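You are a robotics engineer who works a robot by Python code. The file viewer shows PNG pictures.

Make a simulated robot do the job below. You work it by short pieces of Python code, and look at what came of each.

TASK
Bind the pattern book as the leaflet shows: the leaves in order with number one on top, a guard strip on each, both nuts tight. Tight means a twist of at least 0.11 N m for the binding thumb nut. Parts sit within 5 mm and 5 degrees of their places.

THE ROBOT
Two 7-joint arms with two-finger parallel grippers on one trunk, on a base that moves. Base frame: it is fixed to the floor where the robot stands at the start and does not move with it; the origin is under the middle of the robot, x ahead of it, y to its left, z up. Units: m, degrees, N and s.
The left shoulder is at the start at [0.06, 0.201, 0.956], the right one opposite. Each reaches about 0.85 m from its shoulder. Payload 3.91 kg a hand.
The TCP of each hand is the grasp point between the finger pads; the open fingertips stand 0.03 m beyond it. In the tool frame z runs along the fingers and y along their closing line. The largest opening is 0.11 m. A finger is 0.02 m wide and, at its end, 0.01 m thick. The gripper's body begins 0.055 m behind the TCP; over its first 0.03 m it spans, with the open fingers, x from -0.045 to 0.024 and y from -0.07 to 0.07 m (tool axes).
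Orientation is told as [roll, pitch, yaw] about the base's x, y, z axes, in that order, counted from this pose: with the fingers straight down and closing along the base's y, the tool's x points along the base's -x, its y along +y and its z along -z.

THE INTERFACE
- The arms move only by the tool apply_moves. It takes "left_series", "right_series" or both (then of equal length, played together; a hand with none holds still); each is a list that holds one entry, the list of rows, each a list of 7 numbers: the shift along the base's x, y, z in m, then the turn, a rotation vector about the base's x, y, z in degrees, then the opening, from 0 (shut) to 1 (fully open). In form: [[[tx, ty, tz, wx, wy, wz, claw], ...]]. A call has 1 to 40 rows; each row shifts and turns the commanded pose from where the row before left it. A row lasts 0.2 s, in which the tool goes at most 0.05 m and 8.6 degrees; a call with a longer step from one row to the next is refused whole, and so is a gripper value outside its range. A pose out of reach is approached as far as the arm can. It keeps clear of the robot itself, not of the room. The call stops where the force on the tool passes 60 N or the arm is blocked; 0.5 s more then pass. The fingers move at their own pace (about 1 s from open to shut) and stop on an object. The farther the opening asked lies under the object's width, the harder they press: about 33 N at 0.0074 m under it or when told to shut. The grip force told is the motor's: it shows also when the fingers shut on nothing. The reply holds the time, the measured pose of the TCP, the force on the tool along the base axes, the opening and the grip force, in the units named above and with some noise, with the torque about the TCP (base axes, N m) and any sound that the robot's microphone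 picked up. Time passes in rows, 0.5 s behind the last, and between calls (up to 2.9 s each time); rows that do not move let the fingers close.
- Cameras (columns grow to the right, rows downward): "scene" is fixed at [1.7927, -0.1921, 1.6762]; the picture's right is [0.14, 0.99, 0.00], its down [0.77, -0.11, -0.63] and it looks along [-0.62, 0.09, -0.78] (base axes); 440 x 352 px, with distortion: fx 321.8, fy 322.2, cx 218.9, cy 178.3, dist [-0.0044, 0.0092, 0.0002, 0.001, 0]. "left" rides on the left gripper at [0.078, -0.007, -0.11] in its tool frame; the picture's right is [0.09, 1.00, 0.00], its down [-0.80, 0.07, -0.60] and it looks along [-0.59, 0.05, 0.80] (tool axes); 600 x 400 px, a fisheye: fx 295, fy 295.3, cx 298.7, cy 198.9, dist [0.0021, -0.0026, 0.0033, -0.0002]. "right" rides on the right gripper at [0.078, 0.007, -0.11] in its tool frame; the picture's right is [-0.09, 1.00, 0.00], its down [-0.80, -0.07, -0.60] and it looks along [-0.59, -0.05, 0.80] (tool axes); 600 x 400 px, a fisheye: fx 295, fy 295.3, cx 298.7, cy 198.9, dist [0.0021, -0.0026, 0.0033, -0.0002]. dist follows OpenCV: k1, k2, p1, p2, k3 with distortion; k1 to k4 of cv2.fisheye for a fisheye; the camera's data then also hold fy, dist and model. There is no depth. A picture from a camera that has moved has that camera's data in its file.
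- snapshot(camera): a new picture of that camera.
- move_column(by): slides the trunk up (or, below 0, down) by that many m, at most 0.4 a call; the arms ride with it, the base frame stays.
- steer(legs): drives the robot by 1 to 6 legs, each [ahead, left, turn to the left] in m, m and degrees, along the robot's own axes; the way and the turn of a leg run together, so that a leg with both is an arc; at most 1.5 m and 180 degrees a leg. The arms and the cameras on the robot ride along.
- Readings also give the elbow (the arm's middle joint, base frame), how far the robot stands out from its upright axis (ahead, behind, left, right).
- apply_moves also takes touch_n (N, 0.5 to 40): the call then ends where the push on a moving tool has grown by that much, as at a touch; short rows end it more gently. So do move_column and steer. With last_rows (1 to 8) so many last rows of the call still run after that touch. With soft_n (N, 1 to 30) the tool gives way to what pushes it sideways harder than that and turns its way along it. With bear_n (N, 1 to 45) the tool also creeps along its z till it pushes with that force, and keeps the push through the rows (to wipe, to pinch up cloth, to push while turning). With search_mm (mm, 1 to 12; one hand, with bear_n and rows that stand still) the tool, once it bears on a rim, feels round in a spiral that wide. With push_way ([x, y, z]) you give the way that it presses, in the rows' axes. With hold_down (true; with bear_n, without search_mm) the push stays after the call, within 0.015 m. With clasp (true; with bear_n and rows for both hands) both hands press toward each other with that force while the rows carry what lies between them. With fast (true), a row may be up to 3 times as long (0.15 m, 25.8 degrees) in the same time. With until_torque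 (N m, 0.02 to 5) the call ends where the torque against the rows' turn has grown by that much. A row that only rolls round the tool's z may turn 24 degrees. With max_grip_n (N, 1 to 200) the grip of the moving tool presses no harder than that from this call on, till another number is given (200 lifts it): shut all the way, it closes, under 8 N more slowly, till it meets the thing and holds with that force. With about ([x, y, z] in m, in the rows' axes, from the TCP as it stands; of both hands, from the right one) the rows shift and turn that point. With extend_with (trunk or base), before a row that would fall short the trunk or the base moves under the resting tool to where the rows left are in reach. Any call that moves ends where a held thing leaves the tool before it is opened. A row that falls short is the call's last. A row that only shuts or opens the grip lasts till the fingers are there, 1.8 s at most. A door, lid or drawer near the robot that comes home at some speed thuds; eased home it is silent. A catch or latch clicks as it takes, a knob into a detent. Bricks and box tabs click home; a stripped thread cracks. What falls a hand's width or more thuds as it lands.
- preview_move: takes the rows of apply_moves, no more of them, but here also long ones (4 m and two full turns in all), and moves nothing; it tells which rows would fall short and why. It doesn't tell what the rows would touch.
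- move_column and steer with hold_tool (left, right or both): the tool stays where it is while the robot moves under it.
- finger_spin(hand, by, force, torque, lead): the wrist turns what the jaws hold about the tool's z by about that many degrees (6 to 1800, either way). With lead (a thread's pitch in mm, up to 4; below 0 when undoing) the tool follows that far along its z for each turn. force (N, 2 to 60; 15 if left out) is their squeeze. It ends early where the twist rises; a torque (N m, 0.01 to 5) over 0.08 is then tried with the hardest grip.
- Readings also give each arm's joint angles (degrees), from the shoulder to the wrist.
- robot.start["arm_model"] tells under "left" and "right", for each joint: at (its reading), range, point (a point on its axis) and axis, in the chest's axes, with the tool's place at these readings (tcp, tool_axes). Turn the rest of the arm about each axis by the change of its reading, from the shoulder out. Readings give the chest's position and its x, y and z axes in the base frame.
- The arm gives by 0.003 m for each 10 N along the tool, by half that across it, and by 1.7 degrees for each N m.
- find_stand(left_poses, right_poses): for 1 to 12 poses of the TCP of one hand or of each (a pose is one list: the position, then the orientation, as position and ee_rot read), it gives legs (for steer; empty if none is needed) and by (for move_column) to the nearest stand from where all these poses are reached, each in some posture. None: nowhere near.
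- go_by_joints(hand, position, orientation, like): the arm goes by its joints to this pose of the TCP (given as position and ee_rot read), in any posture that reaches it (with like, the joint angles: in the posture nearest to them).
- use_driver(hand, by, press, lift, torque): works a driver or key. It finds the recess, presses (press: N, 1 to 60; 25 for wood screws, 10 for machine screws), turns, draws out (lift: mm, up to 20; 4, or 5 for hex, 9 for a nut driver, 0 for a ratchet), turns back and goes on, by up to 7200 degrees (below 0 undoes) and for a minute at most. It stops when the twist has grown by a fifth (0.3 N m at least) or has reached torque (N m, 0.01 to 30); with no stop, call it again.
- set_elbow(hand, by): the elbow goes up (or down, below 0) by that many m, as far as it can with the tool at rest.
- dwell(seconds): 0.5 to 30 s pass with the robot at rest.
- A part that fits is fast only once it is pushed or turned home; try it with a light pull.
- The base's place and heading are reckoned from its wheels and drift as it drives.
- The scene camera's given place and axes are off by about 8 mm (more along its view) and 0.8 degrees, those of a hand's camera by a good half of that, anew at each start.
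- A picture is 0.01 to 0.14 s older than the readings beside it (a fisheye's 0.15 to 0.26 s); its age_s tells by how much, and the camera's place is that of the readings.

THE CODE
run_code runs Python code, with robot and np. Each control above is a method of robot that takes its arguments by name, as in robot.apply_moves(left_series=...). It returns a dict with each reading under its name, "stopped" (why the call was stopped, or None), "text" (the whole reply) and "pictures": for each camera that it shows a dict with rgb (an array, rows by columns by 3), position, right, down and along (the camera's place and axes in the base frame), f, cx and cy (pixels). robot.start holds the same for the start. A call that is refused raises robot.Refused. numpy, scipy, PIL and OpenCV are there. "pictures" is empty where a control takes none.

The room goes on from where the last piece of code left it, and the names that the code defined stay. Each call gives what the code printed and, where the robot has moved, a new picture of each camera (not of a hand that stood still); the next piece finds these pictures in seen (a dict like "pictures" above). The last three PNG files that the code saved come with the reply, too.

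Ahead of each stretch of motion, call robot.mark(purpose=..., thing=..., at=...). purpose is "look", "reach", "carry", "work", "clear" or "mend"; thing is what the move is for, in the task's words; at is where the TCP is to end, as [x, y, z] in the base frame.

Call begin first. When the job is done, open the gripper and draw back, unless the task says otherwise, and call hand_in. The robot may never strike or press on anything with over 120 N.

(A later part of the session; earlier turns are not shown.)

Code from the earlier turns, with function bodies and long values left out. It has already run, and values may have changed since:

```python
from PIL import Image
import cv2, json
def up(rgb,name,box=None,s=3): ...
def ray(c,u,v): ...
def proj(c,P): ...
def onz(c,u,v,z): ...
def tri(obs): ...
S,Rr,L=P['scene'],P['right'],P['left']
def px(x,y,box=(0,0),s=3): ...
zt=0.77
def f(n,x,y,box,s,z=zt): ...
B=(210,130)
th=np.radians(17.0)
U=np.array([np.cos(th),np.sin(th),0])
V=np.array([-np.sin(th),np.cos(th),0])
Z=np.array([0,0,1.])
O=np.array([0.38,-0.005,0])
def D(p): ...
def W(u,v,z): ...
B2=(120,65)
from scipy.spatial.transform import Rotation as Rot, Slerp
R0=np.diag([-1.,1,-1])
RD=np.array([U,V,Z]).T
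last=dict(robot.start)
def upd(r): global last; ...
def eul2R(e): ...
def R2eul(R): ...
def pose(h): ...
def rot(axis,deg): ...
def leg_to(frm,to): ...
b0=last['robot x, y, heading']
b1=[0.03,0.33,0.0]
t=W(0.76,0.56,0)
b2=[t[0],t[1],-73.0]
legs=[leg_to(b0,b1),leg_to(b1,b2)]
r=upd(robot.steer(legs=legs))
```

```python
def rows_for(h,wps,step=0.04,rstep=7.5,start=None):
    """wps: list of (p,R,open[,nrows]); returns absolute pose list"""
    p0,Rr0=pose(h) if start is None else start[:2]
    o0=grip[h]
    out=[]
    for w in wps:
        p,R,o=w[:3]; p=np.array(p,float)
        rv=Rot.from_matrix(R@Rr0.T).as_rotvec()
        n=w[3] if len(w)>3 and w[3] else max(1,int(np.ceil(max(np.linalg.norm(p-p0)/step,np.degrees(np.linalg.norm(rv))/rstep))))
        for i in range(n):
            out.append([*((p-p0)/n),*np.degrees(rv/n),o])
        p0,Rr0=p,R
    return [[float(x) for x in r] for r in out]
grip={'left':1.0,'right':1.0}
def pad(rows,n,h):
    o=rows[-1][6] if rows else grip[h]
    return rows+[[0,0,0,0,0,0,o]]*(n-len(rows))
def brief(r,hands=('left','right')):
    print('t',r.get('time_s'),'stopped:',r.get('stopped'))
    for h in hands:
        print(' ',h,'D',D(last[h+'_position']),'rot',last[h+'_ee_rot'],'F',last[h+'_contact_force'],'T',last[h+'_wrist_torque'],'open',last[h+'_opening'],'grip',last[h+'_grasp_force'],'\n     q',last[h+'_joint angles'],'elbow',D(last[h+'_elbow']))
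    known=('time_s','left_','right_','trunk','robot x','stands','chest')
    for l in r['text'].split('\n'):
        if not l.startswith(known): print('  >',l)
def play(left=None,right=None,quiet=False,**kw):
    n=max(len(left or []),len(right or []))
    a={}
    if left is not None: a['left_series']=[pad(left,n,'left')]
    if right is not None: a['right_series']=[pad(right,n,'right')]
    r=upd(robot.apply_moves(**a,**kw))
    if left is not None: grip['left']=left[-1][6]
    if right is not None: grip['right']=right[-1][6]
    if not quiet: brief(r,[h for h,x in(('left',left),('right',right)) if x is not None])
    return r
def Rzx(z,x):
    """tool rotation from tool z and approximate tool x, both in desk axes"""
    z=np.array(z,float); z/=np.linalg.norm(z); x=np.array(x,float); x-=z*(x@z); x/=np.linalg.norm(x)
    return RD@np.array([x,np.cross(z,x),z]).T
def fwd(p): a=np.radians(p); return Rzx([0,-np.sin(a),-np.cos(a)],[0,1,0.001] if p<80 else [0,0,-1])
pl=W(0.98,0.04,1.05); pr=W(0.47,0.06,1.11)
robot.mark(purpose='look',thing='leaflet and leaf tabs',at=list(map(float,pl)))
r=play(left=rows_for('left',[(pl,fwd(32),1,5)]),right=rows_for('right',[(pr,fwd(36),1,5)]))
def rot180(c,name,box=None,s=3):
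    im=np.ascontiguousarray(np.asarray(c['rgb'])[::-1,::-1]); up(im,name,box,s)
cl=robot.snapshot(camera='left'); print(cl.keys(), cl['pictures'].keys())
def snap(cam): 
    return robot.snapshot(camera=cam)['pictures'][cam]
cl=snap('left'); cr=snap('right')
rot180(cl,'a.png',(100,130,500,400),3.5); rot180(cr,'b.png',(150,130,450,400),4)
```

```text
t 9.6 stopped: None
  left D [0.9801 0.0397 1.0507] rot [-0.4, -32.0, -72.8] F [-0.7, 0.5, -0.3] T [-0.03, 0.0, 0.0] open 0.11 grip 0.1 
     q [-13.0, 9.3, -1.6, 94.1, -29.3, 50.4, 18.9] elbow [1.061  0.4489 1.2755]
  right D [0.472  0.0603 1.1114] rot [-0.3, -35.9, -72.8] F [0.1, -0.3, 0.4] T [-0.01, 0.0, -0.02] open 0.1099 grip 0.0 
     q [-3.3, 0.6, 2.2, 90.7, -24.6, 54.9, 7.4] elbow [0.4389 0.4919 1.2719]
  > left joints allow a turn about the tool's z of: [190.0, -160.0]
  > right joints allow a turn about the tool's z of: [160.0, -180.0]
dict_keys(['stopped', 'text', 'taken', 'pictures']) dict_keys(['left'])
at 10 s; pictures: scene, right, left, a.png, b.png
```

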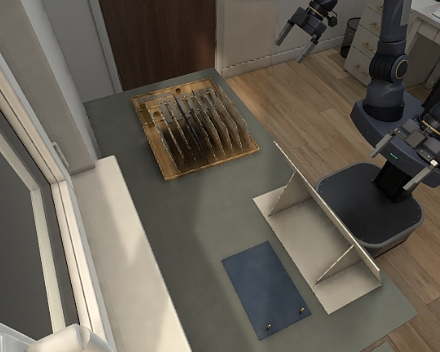

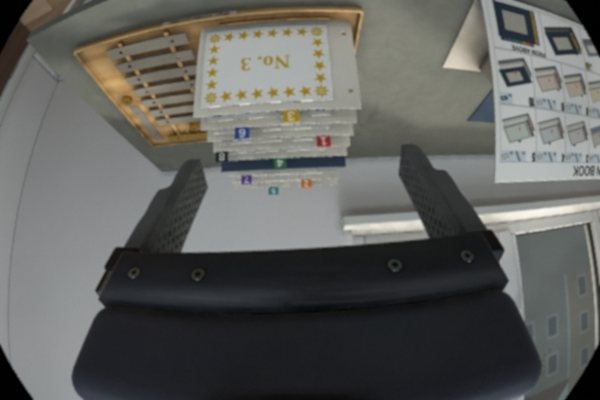

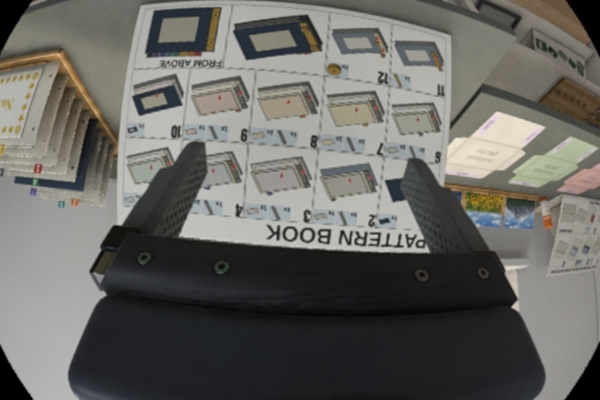

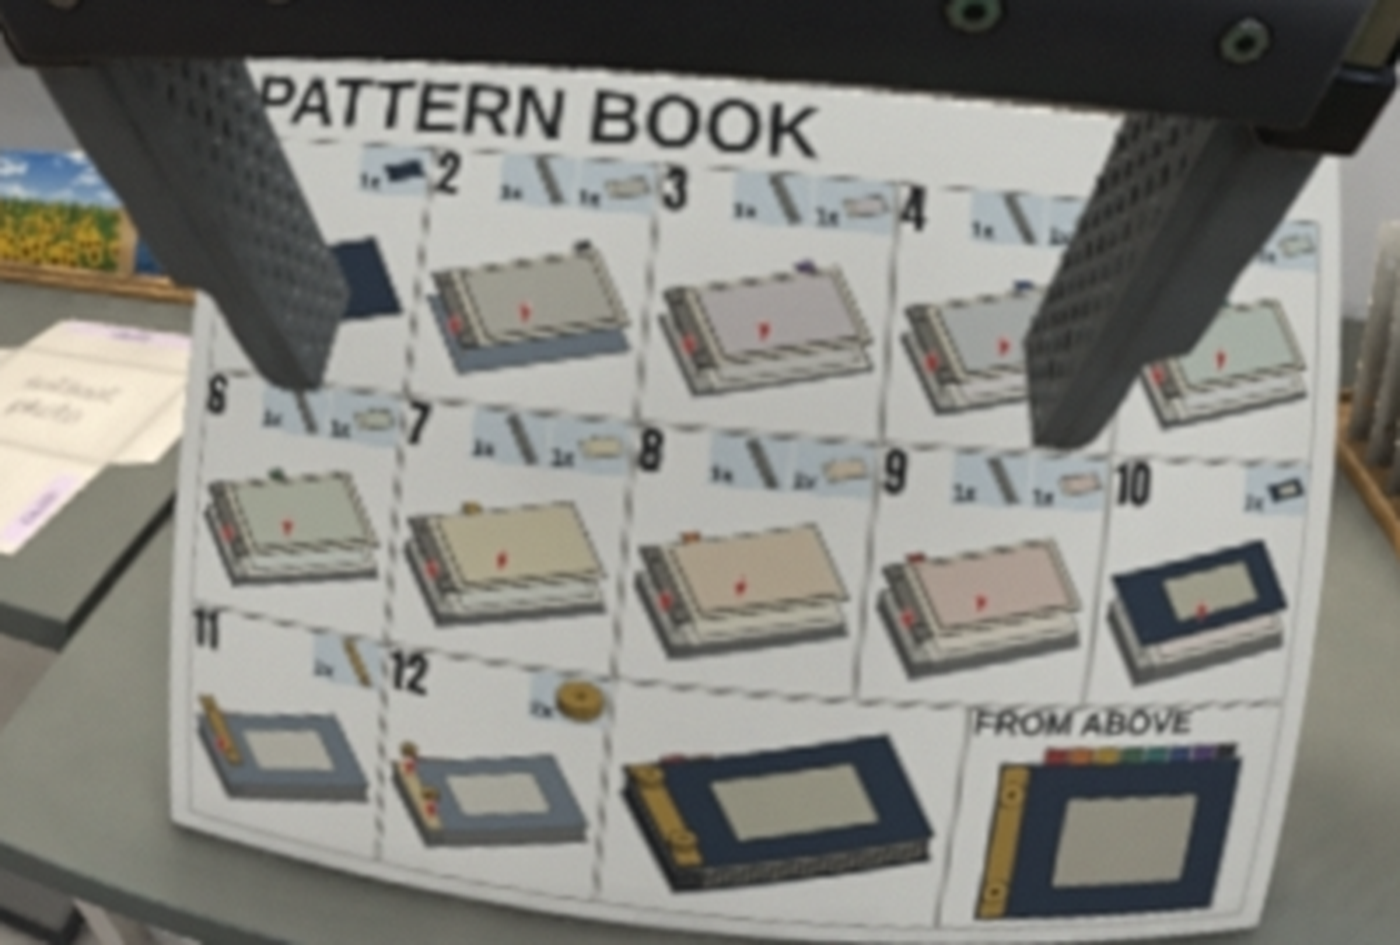

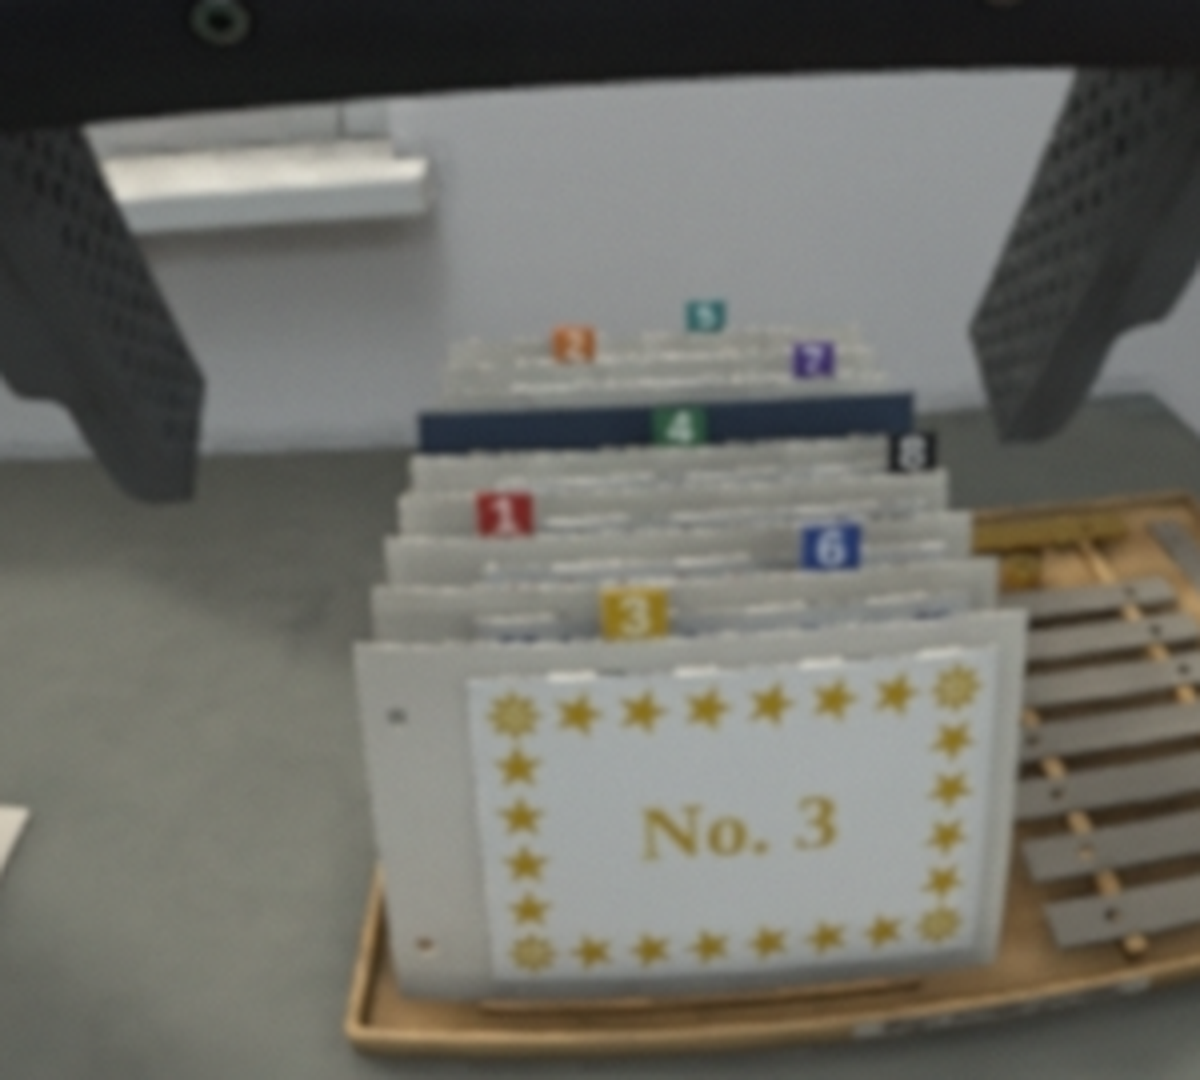

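```python
def snapn(cam,n=6):
    cs=[snap(cam) for _ in range(n)]
    c=dict(cs[-1]); c['rgb']=np.mean([np.asarray(x['rgb'],float) for x in cs],0)
    for k in('position','right','down','along'): c[k]=np.mean([x[k] for x in cs],0)
    return c
cl0=snapn('left',8); cr0=snapn('right',8); cs0=snapn('scene',8)
def rect(c,o,ex,ey,w,h,res,name=None):
    """ortho view of plane: origin o (base), ex to the right, ey downward"""
    xs=(np.arange(int(w/res))+0.5)*res; ys=(np.arange(int(h/res))+0.5)*res
    X,Y=np.meshgrid(xs,ys)
    Pp=np.array(o)+X.reshape(-1,1)*np.array(ex)+Y.reshape(-1,1)*np.array(ey)
    uv=proj(c,Pp).astype(np.float32).reshape(len(ys),len(xs),2)
    im=cv2.remap(np.asarray(c['rgb'],np.float32),uv[...,0],uv[...,1],cv2.INTER_CUBIC)
    im=np.clip(im,0,255).astype(np.uint8)
    if name: Image.fromarray(im).save(name)
    return im
dn=RD@np.array([0,0.145,-0.26]); dn/=np.linalg.norm(dn)
rect(cl0,W(1.23,-0.18,1.05),-U,dn,0.5,0.34,0.00035,'a.png')
dl=RD@np.array([0,np.sin(np.radians(10)),-np.cos(np.radians(10))])
rect(cr0,W(0.62,-0.14,0.98),-U,dl,0.34,0.24,0.0003,'b.png')
rot180(cl0,'c.png',(480,170,600,370),6)
```

```text
at 10 s; pictures: a.png, b.png, c.png
```

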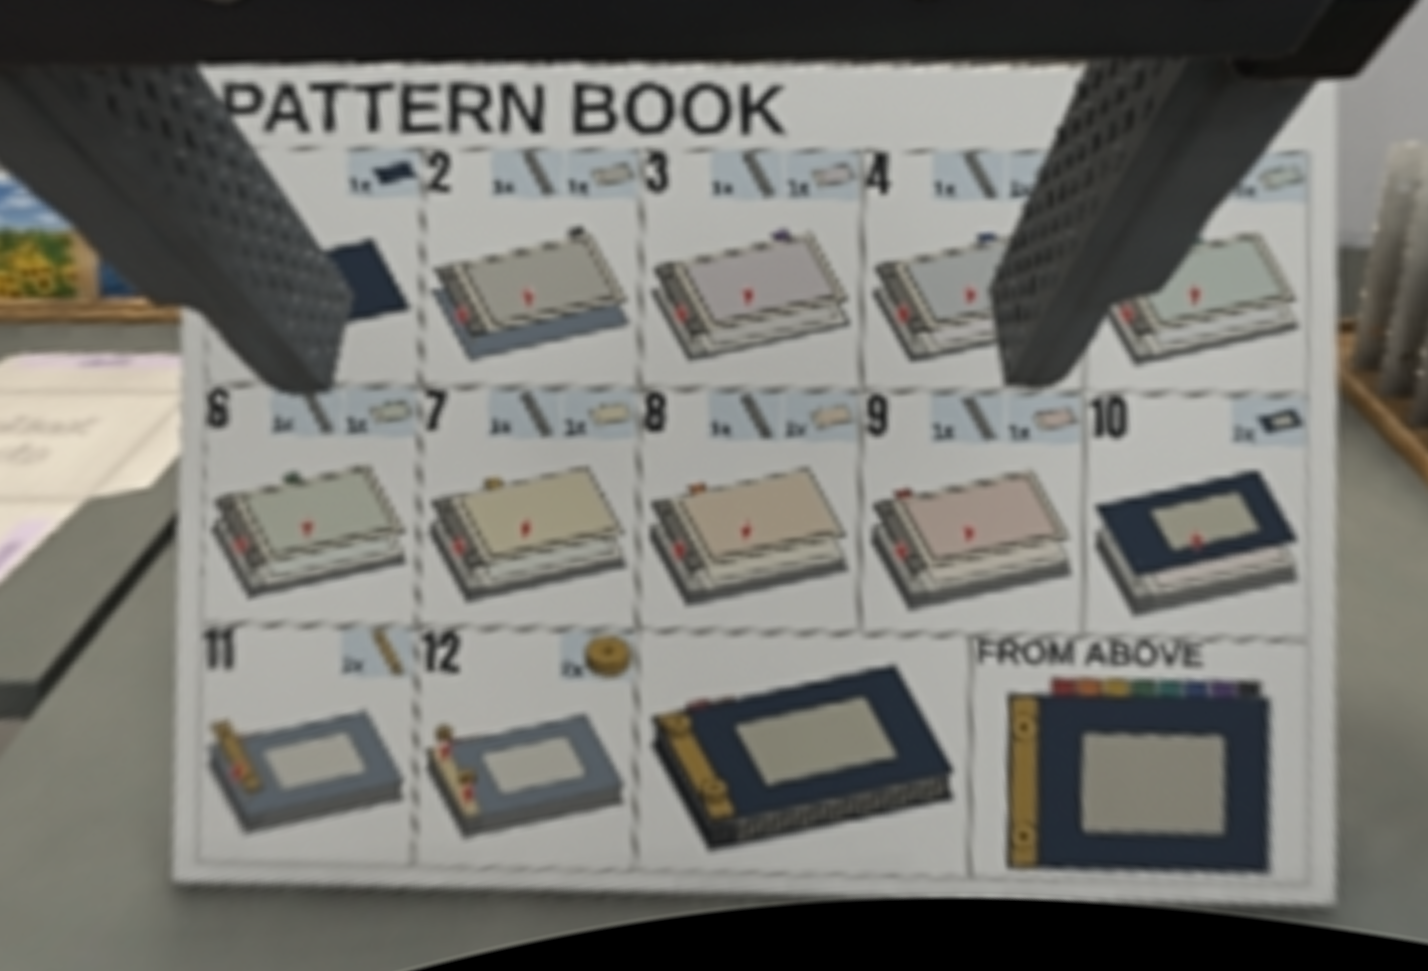

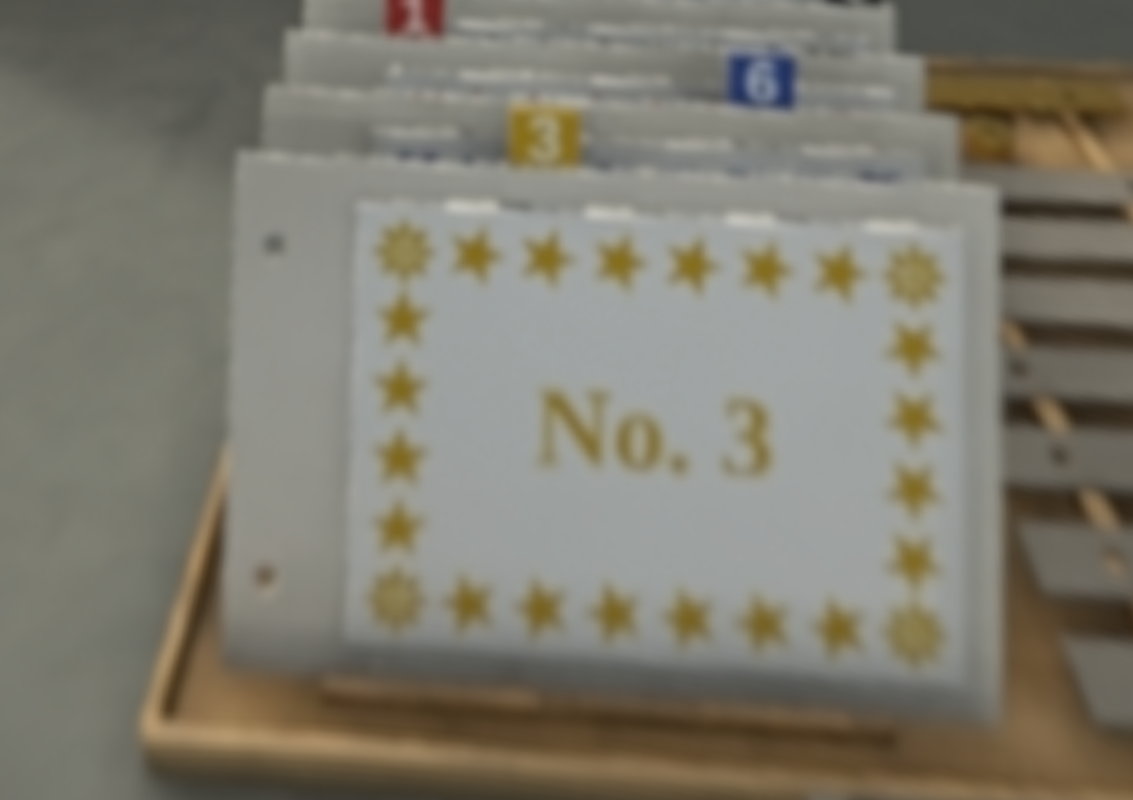

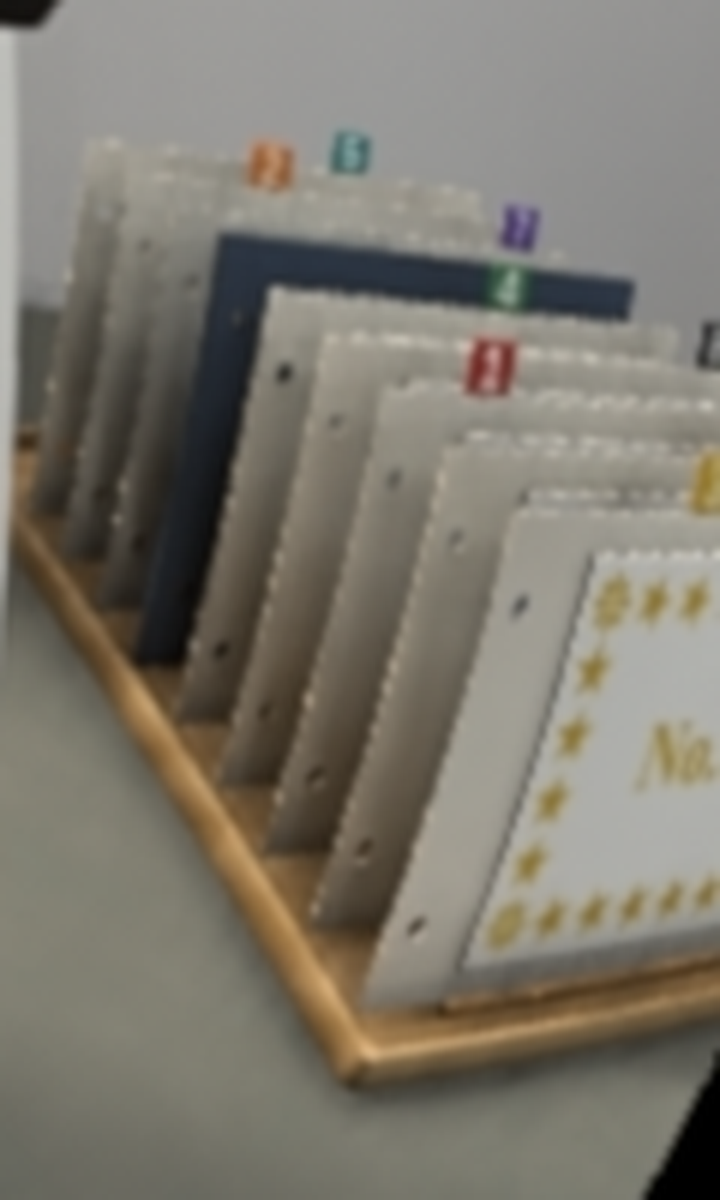

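```python
up(cs0['rgb'],'a.png',(290,130,440,280),7)
bx=np.array(last['robot x, y, heading']); hb=np.radians(bx[2]); Rb=np.array([[np.cos(hb),np.sin(hb)],[-np.sin(hb),np.cos(hb)]])
for z in (0.2,0.25,0.3,0.35):
    print(z,[np.round(Rb@(onz(cs0,u,v,z)[:2]-bx[:2]),3) for u,v in [(317,187),(338,218),(360,247),(392,236),(423,214),(345,168)]])
def r180(x,y,box,s): 
    u,v=px(x,y,box,s); return 599-u,399-v
# leaflet corners
print('panel top +u',D(tri([(cs0,*px(848,703,B,5)),(cl0,*proj(cl0,W(1.23,-0.18,1.05)-U*215*0.00035+dn*55*0.00035)[0])])[0]))
print('panel top -u',tri([(cs0,*px(322,58,B,5)),(cr0,496,182)]),D(tri([(cs0,*px(322,58,B,5)),(cr0,496,182)])[0]))
X,e=tri([(cr0,*r180(397,716,(150,130),4)),(cl0,*r180(519,604,(480,170),6))]); print('hole top 3',D(X),e)
X,e=tri([(cr0,*r180(425,943,(150,130),4)),(cl0,*r180(417,926,(480,170),6))]); print('hole bot 3',D(X),e)
X,e=tri([(cr0,*r180(354,644,(150,130),4)),(cl0,*r180(512,509,(480,170),6))]); print('corner 3',D(X),e)
X,e=tri([(cr0,*r180(419,414,(150,130),4)),(cl0,*r180(219,234,(480,170),6))]); print('cover corner',D(X),e)
X,e=tri([(cr0,*r180(912,394,(150,130),4)),(cl0,*r180(635,283,(480,170),6))]); print('cover corner2',D(X),e)
X,e=tri([(cr0,*r180(705,316,(150,130),4)),(cl0,*r180(349,152,(480,170),6))]); print('tab5',D(X),e)
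print(robot.find_stand.__doc__, robot.preview_move.__doc__)
```

```text
0.2 [array([ 0.158, -0.23 ]), array([ 0.184, -0.012]), array([0.195, 0.172]), array([0.005, 0.196]), array([-0.243,  0.169]), array([-0.081, -0.273])]
0.25 [array([ 0.192, -0.205]), array([0.217, 0.006]), array([0.228, 0.184]), array([0.044, 0.207]), array([-0.196,  0.181]), array([-0.039, -0.246])]
0.3 [array([ 0.226, -0.179]), array([0.25 , 0.025]), array([0.26 , 0.196]), array([0.083, 0.218]), array([-0.148,  0.193]), array([ 0.003, -0.219])]
0.35 [array([ 0.26 , -0.153]), array([0.283, 0.043]), array([0.293, 0.208]), array([0.122, 0.229]), array([-0.101,  0.205]), array([ 0.045, -0.192])]
panel top +u [ 1.18   -0.1827  1.0316]
panel top -u (array([1.1617, 0.0499, 1.0291]), [array([-3.1, -1.5]), array([ 5.3, -2.8])]) [ 0.7636 -0.176   1.0291]
hole top 3 [ 0.5406 -0.143   0.8935] [array([-0.1, -1.1]), array([0.1, 0.9])]
hole bot 3 [ 0.5423 -0.1185  0.7968] [array([-0.1, -1.4]), array([0.1, 1.2])]
corner 3 [ 0.553  -0.1515  0.9195] [array([-0.1, -1.2]), array([0., 1.])]
cover corner [ 0.5424 -0.3359  0.9248] [array([-0.1, -1.2]), array([0. , 1.1])]
cover corner2 [ 0.3037 -0.317   0.9257] [array([-0. , -0.3]), array([0. , 0.3])]
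tab5 [ 0.3872 -0.4394  0.9293] [array([-0.1, -0.5]), array([0. , 0.5])]
None None
at 10 s; pictures: a.png
```

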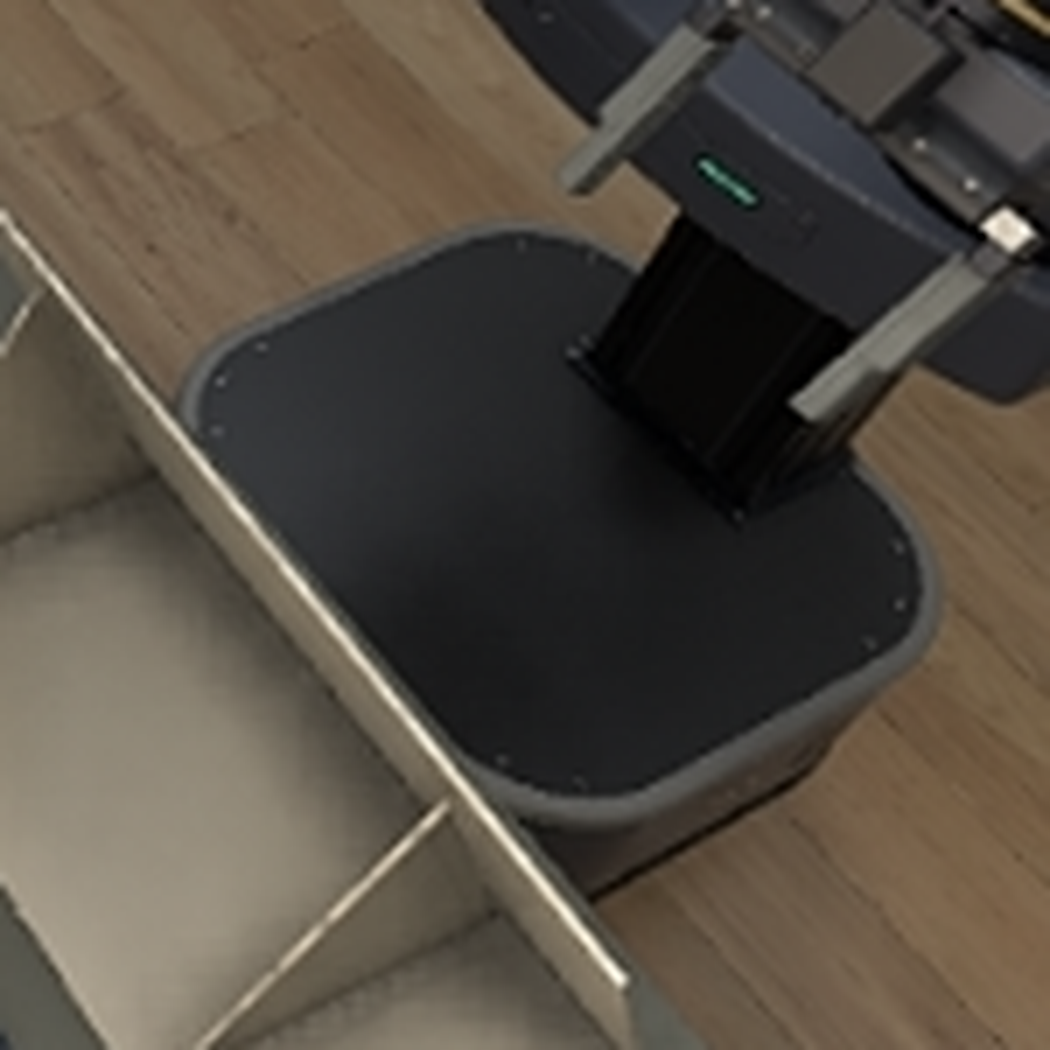

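```python
from scipy.optimize import least_squares
AM=robot.start['arm_model']
def fk(h,q):
    m=AM[h]; R=np.eye(3); t=np.zeros(3); pts=[]
    for i in range(7):
        p=np.array(m['point'][i]); a=np.array(m['axis'][i]); a=a/np.linalg.norm(a)
        pts.append(R@p+t)
        Ri=Rot.from_rotvec(a*np.radians(q[i]-m['at'][i])).as_matrix()
        t=R@(p-Ri@p)+t; R=R@Ri
    return R@np.array(m['tcp'])+t, R@np.array(m['tool_axes']).T, np.array(pts)
def chest(ub,vb,dh=0,zc=0.956):
    return W(ub,vb,zc), rot([0,0,1],-73+dh)
def chest_now(): return np.array(last['chest position']),np.array(last['chest axes']).T
for h in('left','right'):
    cp,cR=chest_now(); p,R,pts=fk(h,last[h+'_joint angles']); print(cp+cR@p-pose(h)[0], np.degrees(Rot.from_matrix(cR@R@pose(h)[1].T).as_rotvec()))
def ik(h,ch,p,R,q0,q3=None,w=0.0005):
    cp,cR=ch; pt=cR.T@(p-cp); Rt=cR.T@R; rg=np.array(AM[h]['range'])
    q0=np.clip(np.array(q0,float),rg[:,0]+1,rg[:,1]-1)
    def res(q):
        a,b,_=fk(h,q); e=[*(a-pt),*(0.3*Rot.from_matrix(b@Rt.T).as_rotvec())]
        e.append(0.002*(q[2]-q3) if q3 is not None else 0)
        return np.concatenate([e,w*np.radians(q-q0)])
    s=least_squares(res,q0,bounds=(rg[:,0]+0.5,rg[:,1]-0.5))
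    a,b,pts=fk(h,s.x)
    return s.x,np.linalg.norm(s.fun[:6]),np.array([D(cp+cR@x) for x in pts])
def show(n,h,ch,p,R,q0,q3=None):
    q,e,pts=ik(h,ch,p,R,q0,q3); print(n,'err %.4f'%e,np.round(q),'elbow',np.round(pts[3],3),'wrist',np.round(pts[5],3)); return q
def leafR(tilt): a=np.radians(tilt); return Rzx([np.cos(a),0,-np.sin(a)],[0,-1,0])
def rackR(dn=0,lean=13,yaw=-3.5):
    a=np.radians(lean); up_=np.array([0,-np.sin(a),np.cos(a)]); b=np.radians(dn)
    return rot([0,0,1],yaw)@Rzx(np.cos(b)*np.array([1,0,0])-np.sin(b)*up_,up_)
qL=last['left_joint angles']; qR=[0,40,0,60,90,-80,0]
for ub,vb,dh,zc in [(0.85,0.29,0,1.1),(0.85,0.29,0,1.14),(0.80,0.29,0,1.1),(0.85,0.29,0,1.0)]:
    ch=chest(ub,vb,dh,zc); print('---',ub,vb,dh,zc)
    show('L strip','left',ch,W(1.153,-0.335,0.81),fwd(0),qL)
    show('L far post','left',ch,W(1.153,-0.386,0.84),fwd(0),qL)
    show('R leaf','right',ch,W(0.955,-0.35,0.84),leafR(12),qR)
    show('R leaf','right',ch,W(0.955,-0.35,0.84),leafR(12),[0,40,0,60,-90,-80,0])
for ub,vb,dh,zc in [(0.3,0.29,0,1.0),(0.3,0.29,0,1.1),(0.2,0.29,0,1.1),(0.2,0.29,0,1.0)]:
    ch=chest(ub,vb,dh,zc); print('---',ub,vb,dh,zc)
    for v in(-0.12,-0.42):
        show('L strip','left',ch,W(0.24,v,0.81),Rzx([0,0,-1],[-1,0,0]),qL)
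        show('R leaf','right',ch,W(0.34,v,0.88),rackR(),qR)
        show('R leaf','right',ch,W(0.34,v,0.88),rackR(),[0,40,0,60,-90,-80,0])
```

```text
[0.0002 0.0023 0.0022] [-0.0585 -0.0187 -0.0292]
[-0.0013  0.0017  0.0004] [-0.136  -0.0135  0.0288]
--- 0.85 0.29 0 1.1
L strip err 0.0000 [ 13.  69.   0.  53. -24.  56.   1.] elbow [ 1.157 -0.077  1.19 ] wrist [ 1.153 -0.335  1.015]
L far post err 0.0000 [ 11.  77.   2.  30. -23.  71.  -3.] elbow [ 1.136 -0.092  1.149] wrist [ 1.153 -0.386  1.045]
R leaf err 0.0000 [ 12. 109.  72.  29. 162. -62. -14.] elbow [ 0.625 -0.082  0.976] wrist [ 0.754 -0.35   0.883]
R leaf err 0.0000 [  -5.   99.  -11.   29. -104.  -72.  -33.] elbow [ 0.695 -0.101  1.061] wrist [ 0.754 -0.35   0.883]
--- 0.85 0.29 0 1.14
L strip err 0.0000 [ 14.  74.   0.  50. -25.  54.   1.] elbow [ 1.156 -0.084  1.2  ] wrist [ 1.153 -0.335  1.015]
L far post err 0.0000 [ 12.  82.   2.  26. -23.  69.  -4.] elbow [ 1.133 -0.096  1.158] wrist [ 1.153 -0.386  1.045]
R leaf err 0.0000 [  6. 114.  74.  15. 163. -69. -19.] elbow [ 0.663 -0.076  1.   ] wrist [ 0.754 -0.35   0.883]
R leaf err 0.0000 [  -3.  109.  -12.   15. -104.  -74.  -29.] elbow [ 0.7   -0.088  1.044] wrist [ 0.754 -0.35   0.883]
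--- 0.8 0.29 0 1.1
L strip err 0.0000 [ 17.  70.   1.  49. -24.  58.  -5.] elbow [ 1.13  -0.071  1.179] wrist [ 1.153 -0.335  1.015]
L far post err 0.0000 [ 15.  80.   3.  22. -23.  75.  -9.] elbow [ 1.104 -0.089  1.128] wrist [ 1.153 -0.386  1.045]
R leaf err 0.0000 [  3. 111.  74.  20. 163. -62. -14.] elbow [ 0.625 -0.083  0.979] wrist [ 0.754 -0.35   0.883]
R leaf err 0.0000 [  -9.  104.  -11.   20. -103.  -69.  -28.] elbow [ 0.675 -0.092  1.039] wrist [ 0.754 -0.35   0.883]
--- 0.85 0.29 0 1.0
L strip err 0.0000 [  9.  59.   0.  55. -22.  64.   0.] elbow [ 1.155 -0.054  1.149] wrist [ 1.153 -0.335  1.015]
L far post err 0.0000 [  8.  69.   2.  30. -22.  79.  -3.] elbow [ 1.135 -0.08   1.102] wrist [ 1.153 -0.386  1.045]
R leaf err 0.0000 [ 15.  98.  72.  44. 161. -56.  -2.] elbow [ 0.584 -0.092  0.926] wrist [ 0.754 -0.35   0.883]
R leaf err 0.0000 [  -9.   83.   -9.   44. -105.  -71.  -32.] elbow [ 0.685 -0.1    1.056] wrist [ 0.754 -0.35   0.883]
--- 0.3 0.29 0 1.0
L strip err 0.0000 [-52.  58. -23.  95.   5.  42. 123.] elbow [0.352 0.056 1.247] wrist [ 0.24  -0.12   1.015]
R leaf err 0.0000 [ 30.  66.  34. 113.  68.  42.  29.] elbow [-0.093 -0.035  1.08 ] wrist [ 0.135 -0.108  0.88 ]
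R leaf err 0.0000 [  -2.   58.   -4.  113.  -89.  -73. -158.] elbow [ 0.047 -0.054  1.174] wrist [ 0.135 -0.107  0.88 ]
L strip err 0.0432 [-21.  95.  10.   3. -29.  85. 112.] elbow [ 0.379 -0.083  1.013] wrist [ 0.259 -0.372  1.014]
R leaf err 0.0011 [  2. 101.  87.   3. 163. -82. -87.] elbow [ 0.111 -0.1    0.936] wrist [ 0.135 -0.406  0.88 ]
R leaf err 0.0011 [   0.  100.   -9.    3. -100.  -83.  -89.] elbow [ 0.116 -0.101  0.945] wrist [ 0.135 -0.406  0.88 ]
--- 0.3 0.29 0 1.1
L strip err 0.0000 [-49.  72. -24.  93.  14.  31. 116.] elbow [0.31  0.022 1.284] wrist [ 0.24  -0.12   1.015]
R leaf err 0.0000 [ 30.  80.  26. 103.  63.  46.  23.] elbow [-0.079 -0.056  1.101] wrist [ 0.135 -0.108  0.88 ]
R leaf err 0.0000 [   4.   74.   -4.  103.  -92.  -74. -165.] elbow [ 0.048 -0.093  1.179] wrist [ 0.135 -0.107  0.88 ]
L strip err 0.0475 [-18. 103.  10.   3. -29.  77. 113.] elbow [ 0.379 -0.082  1.064] wrist [ 0.261 -0.367  1.019]
R leaf err 0.0223 [  5. 109.  87.   3. 163. -80. -96.] elbow [ 0.111 -0.087  0.988] wrist [ 0.135 -0.382  0.889]
R leaf err 0.0223 [  3. 108. -10.   3. -98. -81. -97.] elbow [ 0.116 -0.09   0.997] wrist [ 0.135 -0.382  0.889]
--- 0.2 0.29 0 1.1
L strip err 0.0000 [-40.  65. -27. 105.  16.  23. 101.] elbow [ 0.263 -0.002  1.303] wrist [ 0.24  -0.12   1.015]
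R leaf err 0.0000 [22. 90. 35. 98. 71. 34. 16.] elbow [-0.121 -0.081  1.055] wrist [ 0.135 -0.108  0.88 ]
R leaf err 0.0000 [ -21.   82.  -14.   98.  -68.  -82. -162.] elbow [ 0.095 -0.08   1.188] wrist [ 0.135 -0.107  0.88 ]
L strip err 0.0222 [-10. 101.   6.   3. -26.  79. 104.] elbow [ 0.324 -0.095  1.063] wrist [ 0.246 -0.394  1.017]
R leaf err 0.0331 [ -5. 111. -12.   3.  86.  71.  82.] elbow [ 0.067 -0.084  0.999] wrist [ 0.131 -0.37   0.893]
R leaf err 0.0332 [ -5. 111.  -9.   3. -96. -71. -98.] elbow [ 0.066 -0.084  0.999] wrist [ 0.131 -0.37   0.893]
--- 0.2 0.29 0 1.0
L strip err 0.0000 [-45.  50. -28. 107.   4.  36. 111.] elbow [0.305 0.05  1.269] wrist [ 0.24  -0.12   1.015]
R leaf err 0.0000 [ 23.  79.  45. 107.  77.  26.  19.] elbow [-0.143 -0.075  1.017] wrist [ 0.135 -0.108  0.88 ]
R leaf err 0.0000 [ -26.   65.  -14.  108.  -69.  -78. -156.] elbow [ 0.076 -0.044  1.18 ] wrist [ 0.135 -0.107  0.88 ]
L strip err 0.0178 [-13.  92.   6.   3. -25.  88. 104.] elbow [ 0.323 -0.097  1.014] wrist [ 0.245 -0.399  1.015]
R leaf err 0.0121 [ -7. 104.  89.   3. 163. -72. -87.] elbow [ 0.062 -0.094  0.937] wrist [ 0.134 -0.393  0.883]
R leaf err 0.0121 [ -8. 103.  -9.   3. -98. -73. -89.] elbow [ 0.068 -0.095  0.946] wrist [ 0.134 -0.393  0.883]
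at 10 s; pictures: none, as the robot has not moved
```

```python
def top(c,u0,u1,v0,v1,z,res,name=None,grid=0.05):
    """top view as seen from the robot: +u to the left, -v up"""
    im=rect(c,W(u1,v0,z),-U,V,u1-u0,v1-v0,res).copy()
    if grid:
        for u in np.arange(np.ceil(u0/grid)*grid,u1,grid):
            x=int((u1-u)/res); cv2.line(im,(x,0),(x,12),(255,0,0),1); cv2.putText(im,'%.2f'%u,(x+2,22),0,0.4,(255,0,0),1)
        for v in np.arange(np.ceil(v0/grid)*grid,v1,grid):
            y=int((v-v0)/res); cv2.line(im,(0,y),(12,y),(255,0,0),1); cv2.putText(im,'%.2f'%v,(14,y+4),0,0.4,(255,0,0),1)
            for u in np.arange(np.ceil(u0/grid)*grid,u1,grid): cv2.circle(im,(int((u1-u)/res),y),1,(255,0,0),-1)
    if name: Image.fromarray(im).save(name)
    return im
top(Rr,0.05,0.4,-0.5,0.02,0.79,0.0005,'a.png')
top(cr0,0.05,0.6,-0.5,0.02,0.79,0.0005,'b.png')
top(L,0.0,0.4,-0.5,0.05,0.79,0.0005,'c.png');
```

```text
at 10 s; pictures: a.png, b.png, c.png
```

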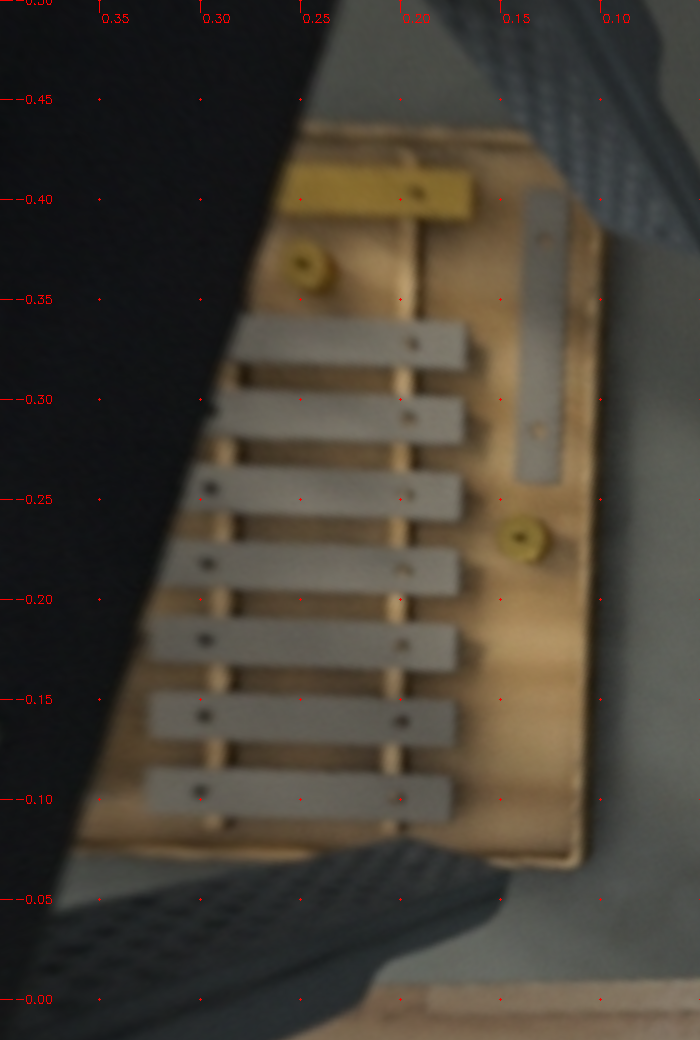

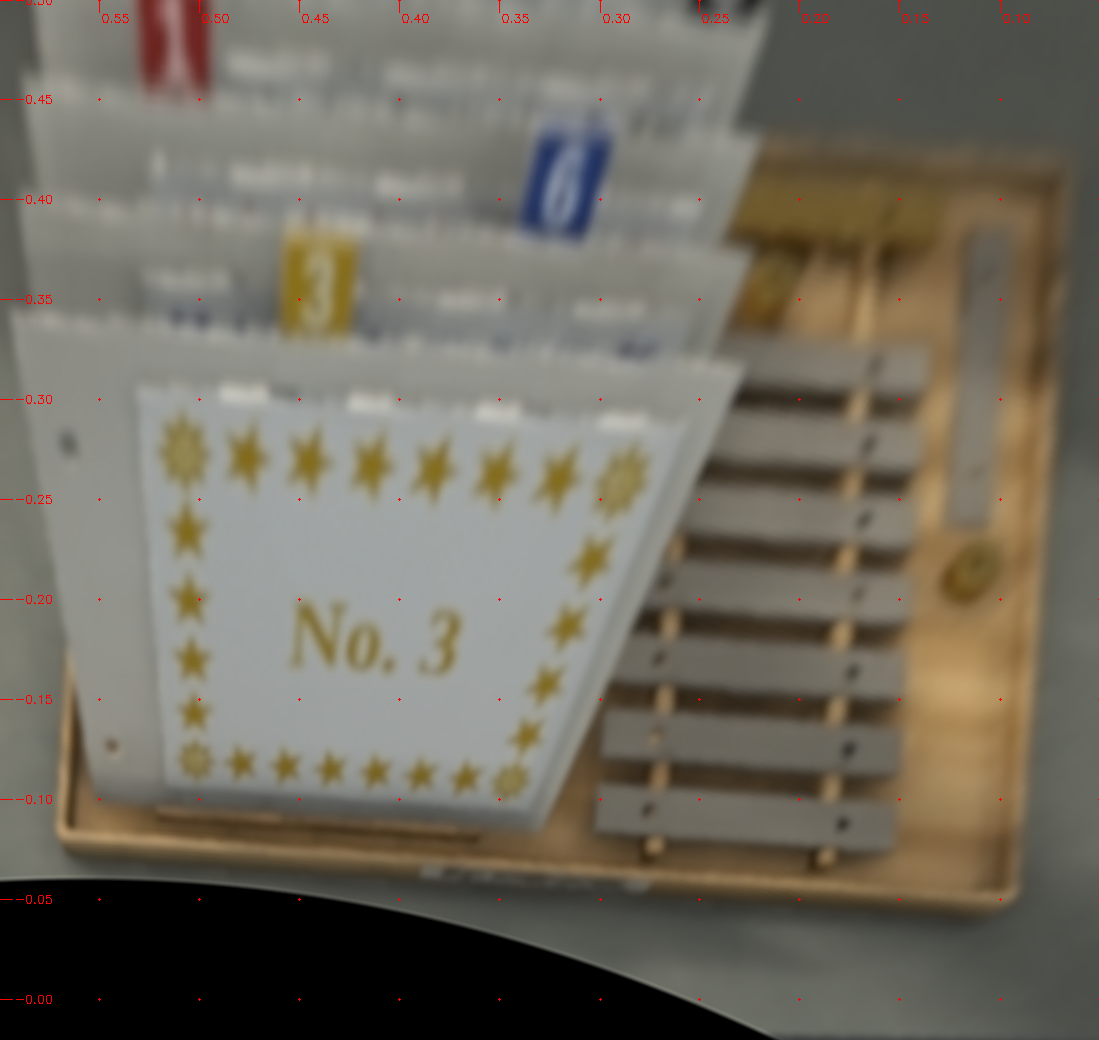

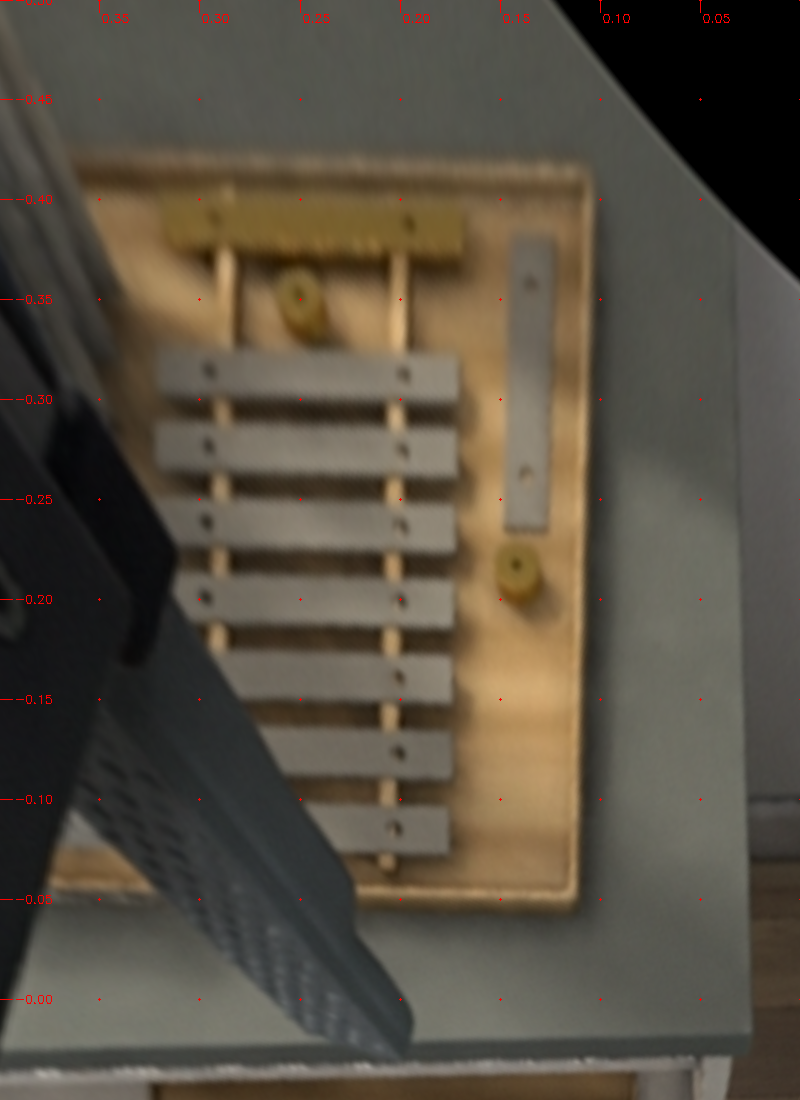

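```python
def cam_in_tool(c,h):
    p,R=pose(h); Rc=np.array([c['right'],c['down'],c['along']]).T
    return R.T@(c['position']-p), R.T@Rc
CT={}
for h,c in(('left',cl0),('right',cr0)):
    t,Rc=cam_in_tool(c,h); print(h,t,'\n',Rc.T); CT[h]=(t,Rc)
def toolcam(h,c,ct=None):
    t,Rc=ct or CT[h]; d=dict(c); d['position']=t; d['right'],d['down'],d['along']=Rc.T; return d
def overlay(c,lines,name,box,s,pts=(),flip=False,gain=1.0):
    im=Image.fromarray(np.clip(np.asarray(c['rgb'],float)*gain,0,255).astype(np.uint8)).crop(box); im=np.array(im.resize((int(im.width*s),int(im.height*s)),Image.LANCZOS))
    T=lambda uv:(uv-np.array(box[:2])+0.5)*s-0.5
    for Ls in lines:
        Ls=np.array(Ls,float); Q=np.concatenate([np.linspace(a,b,6) for a,b in zip(Ls[:-1],Ls[1:])])
        cv2.polylines(im,[np.round(T(proj(c,Q))*16).astype(np.int32)],False,(255,0,0),1,cv2.LINE_AA,4)
    for q in pts:
        x,y=np.round(T(proj(c,q)[0])).astype(int); cv2.drawMarker(im,(int(x),int(y)),(0,255,0),cv2.MARKER_CROSS,9,1)
    if flip: im=im[::-1,::-1]
    if name: Image.fromarray(np.ascontiguousarray(im)).save(name)
    return im
def fing(o):
    Ls=[]
    for s in(-1,1):
        y=s*o/2
        Ls.append([(0.01,y,-0.04),(0.01,y,0.03),(-0.01,y,0.03),(-0.01,y,-0.04)])
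        Ls.append([(0.01,y,0.03),(0.01,y+s*0.01,0.03),(0.01,y+s*0.01,0.0)])
    return Ls
overlay(toolcam('left',L),fing(0.11),'a.png',(80,120,520,300),3.3,gain=1.6)
overlay(toolcam('right',cr0),fing(0.11),'b.png',(80,120,520,300),3.3,gain=1.6);
```

```text
left [ 0.0778 -0.0068 -0.1106] 
 [[ 0.0869  0.9961  0.001 ]
 [-0.8018  0.0706 -0.5933]
 [-0.5912  0.0507  0.8049]]
right [ 0.0779  0.007  -0.1094] 
 [[-0.0875  0.9962 -0.0009]
 [-0.8002 -0.0709 -0.5956]
 [-0.5934 -0.0514  0.8033]]
at 10 s; pictures: a.png, b.png
```

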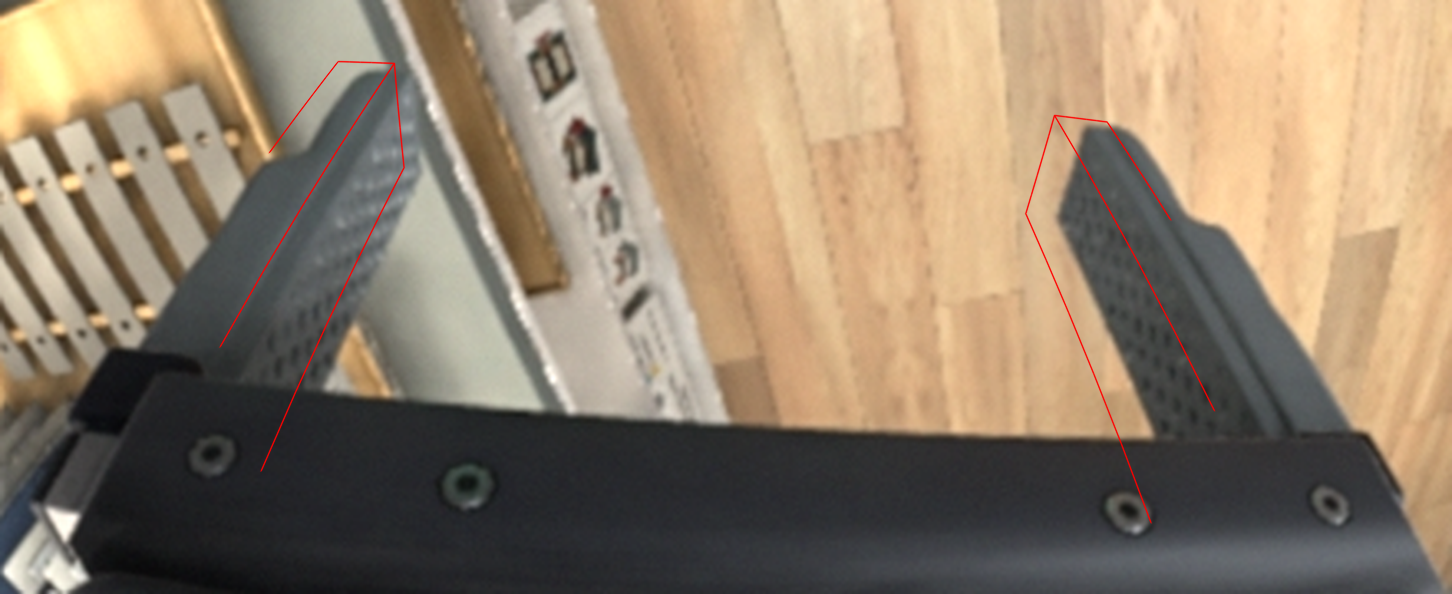

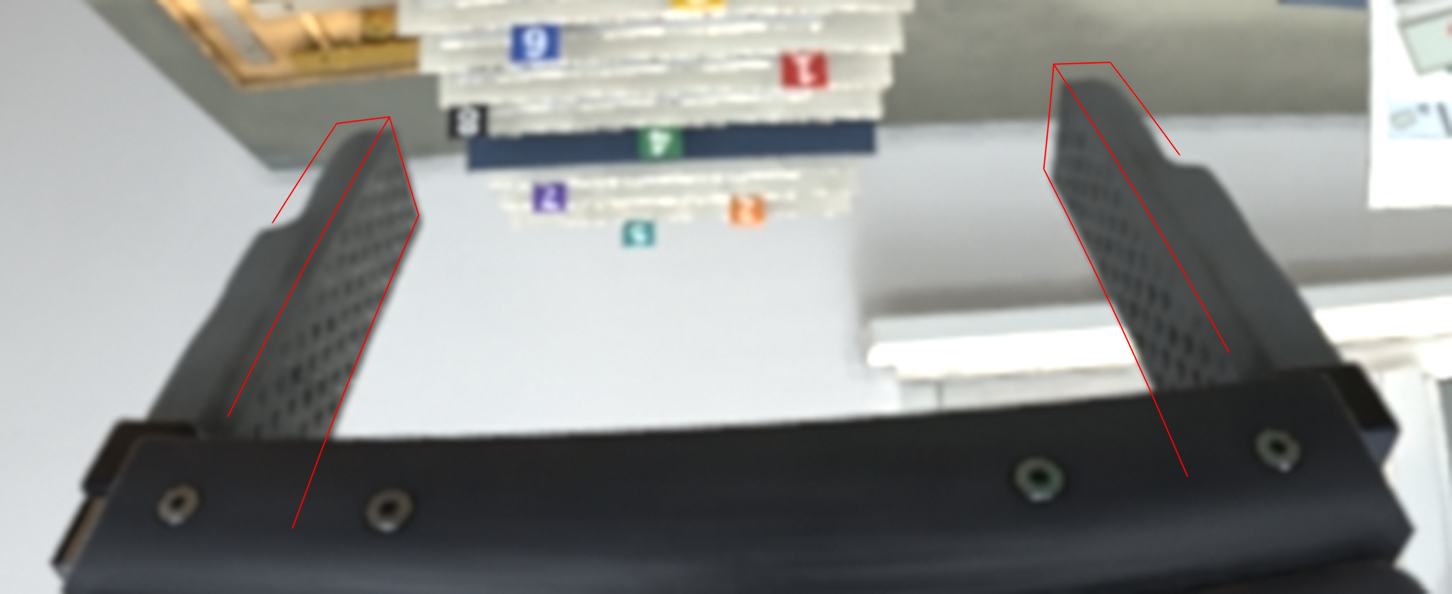

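```python
top(cr0,-0.1,1.0,-0.7,0.15,0.765,0.001,'a.png',0.1)
top(cl0,0.4,1.6,-0.7,0.15,0.765,0.001,'b.png',0.1)
a=[snap('left') for _ in range(10)]
print(np.std([x['position'] for x in a],0),np.std([x['right'] for x in a],0),np.std([x['along'] for x in a],0))
print(np.std([np.asarray(x['rgb'],float) for x in a],0).mean())
print(robot.snapshot(camera='left')['text'])
```

```text
[0. 0. 0.] [0. 0. 0.] [0. 0. 0.]
4.477201587902826
taken
at 10 s; pictures: a.png, b.png
```

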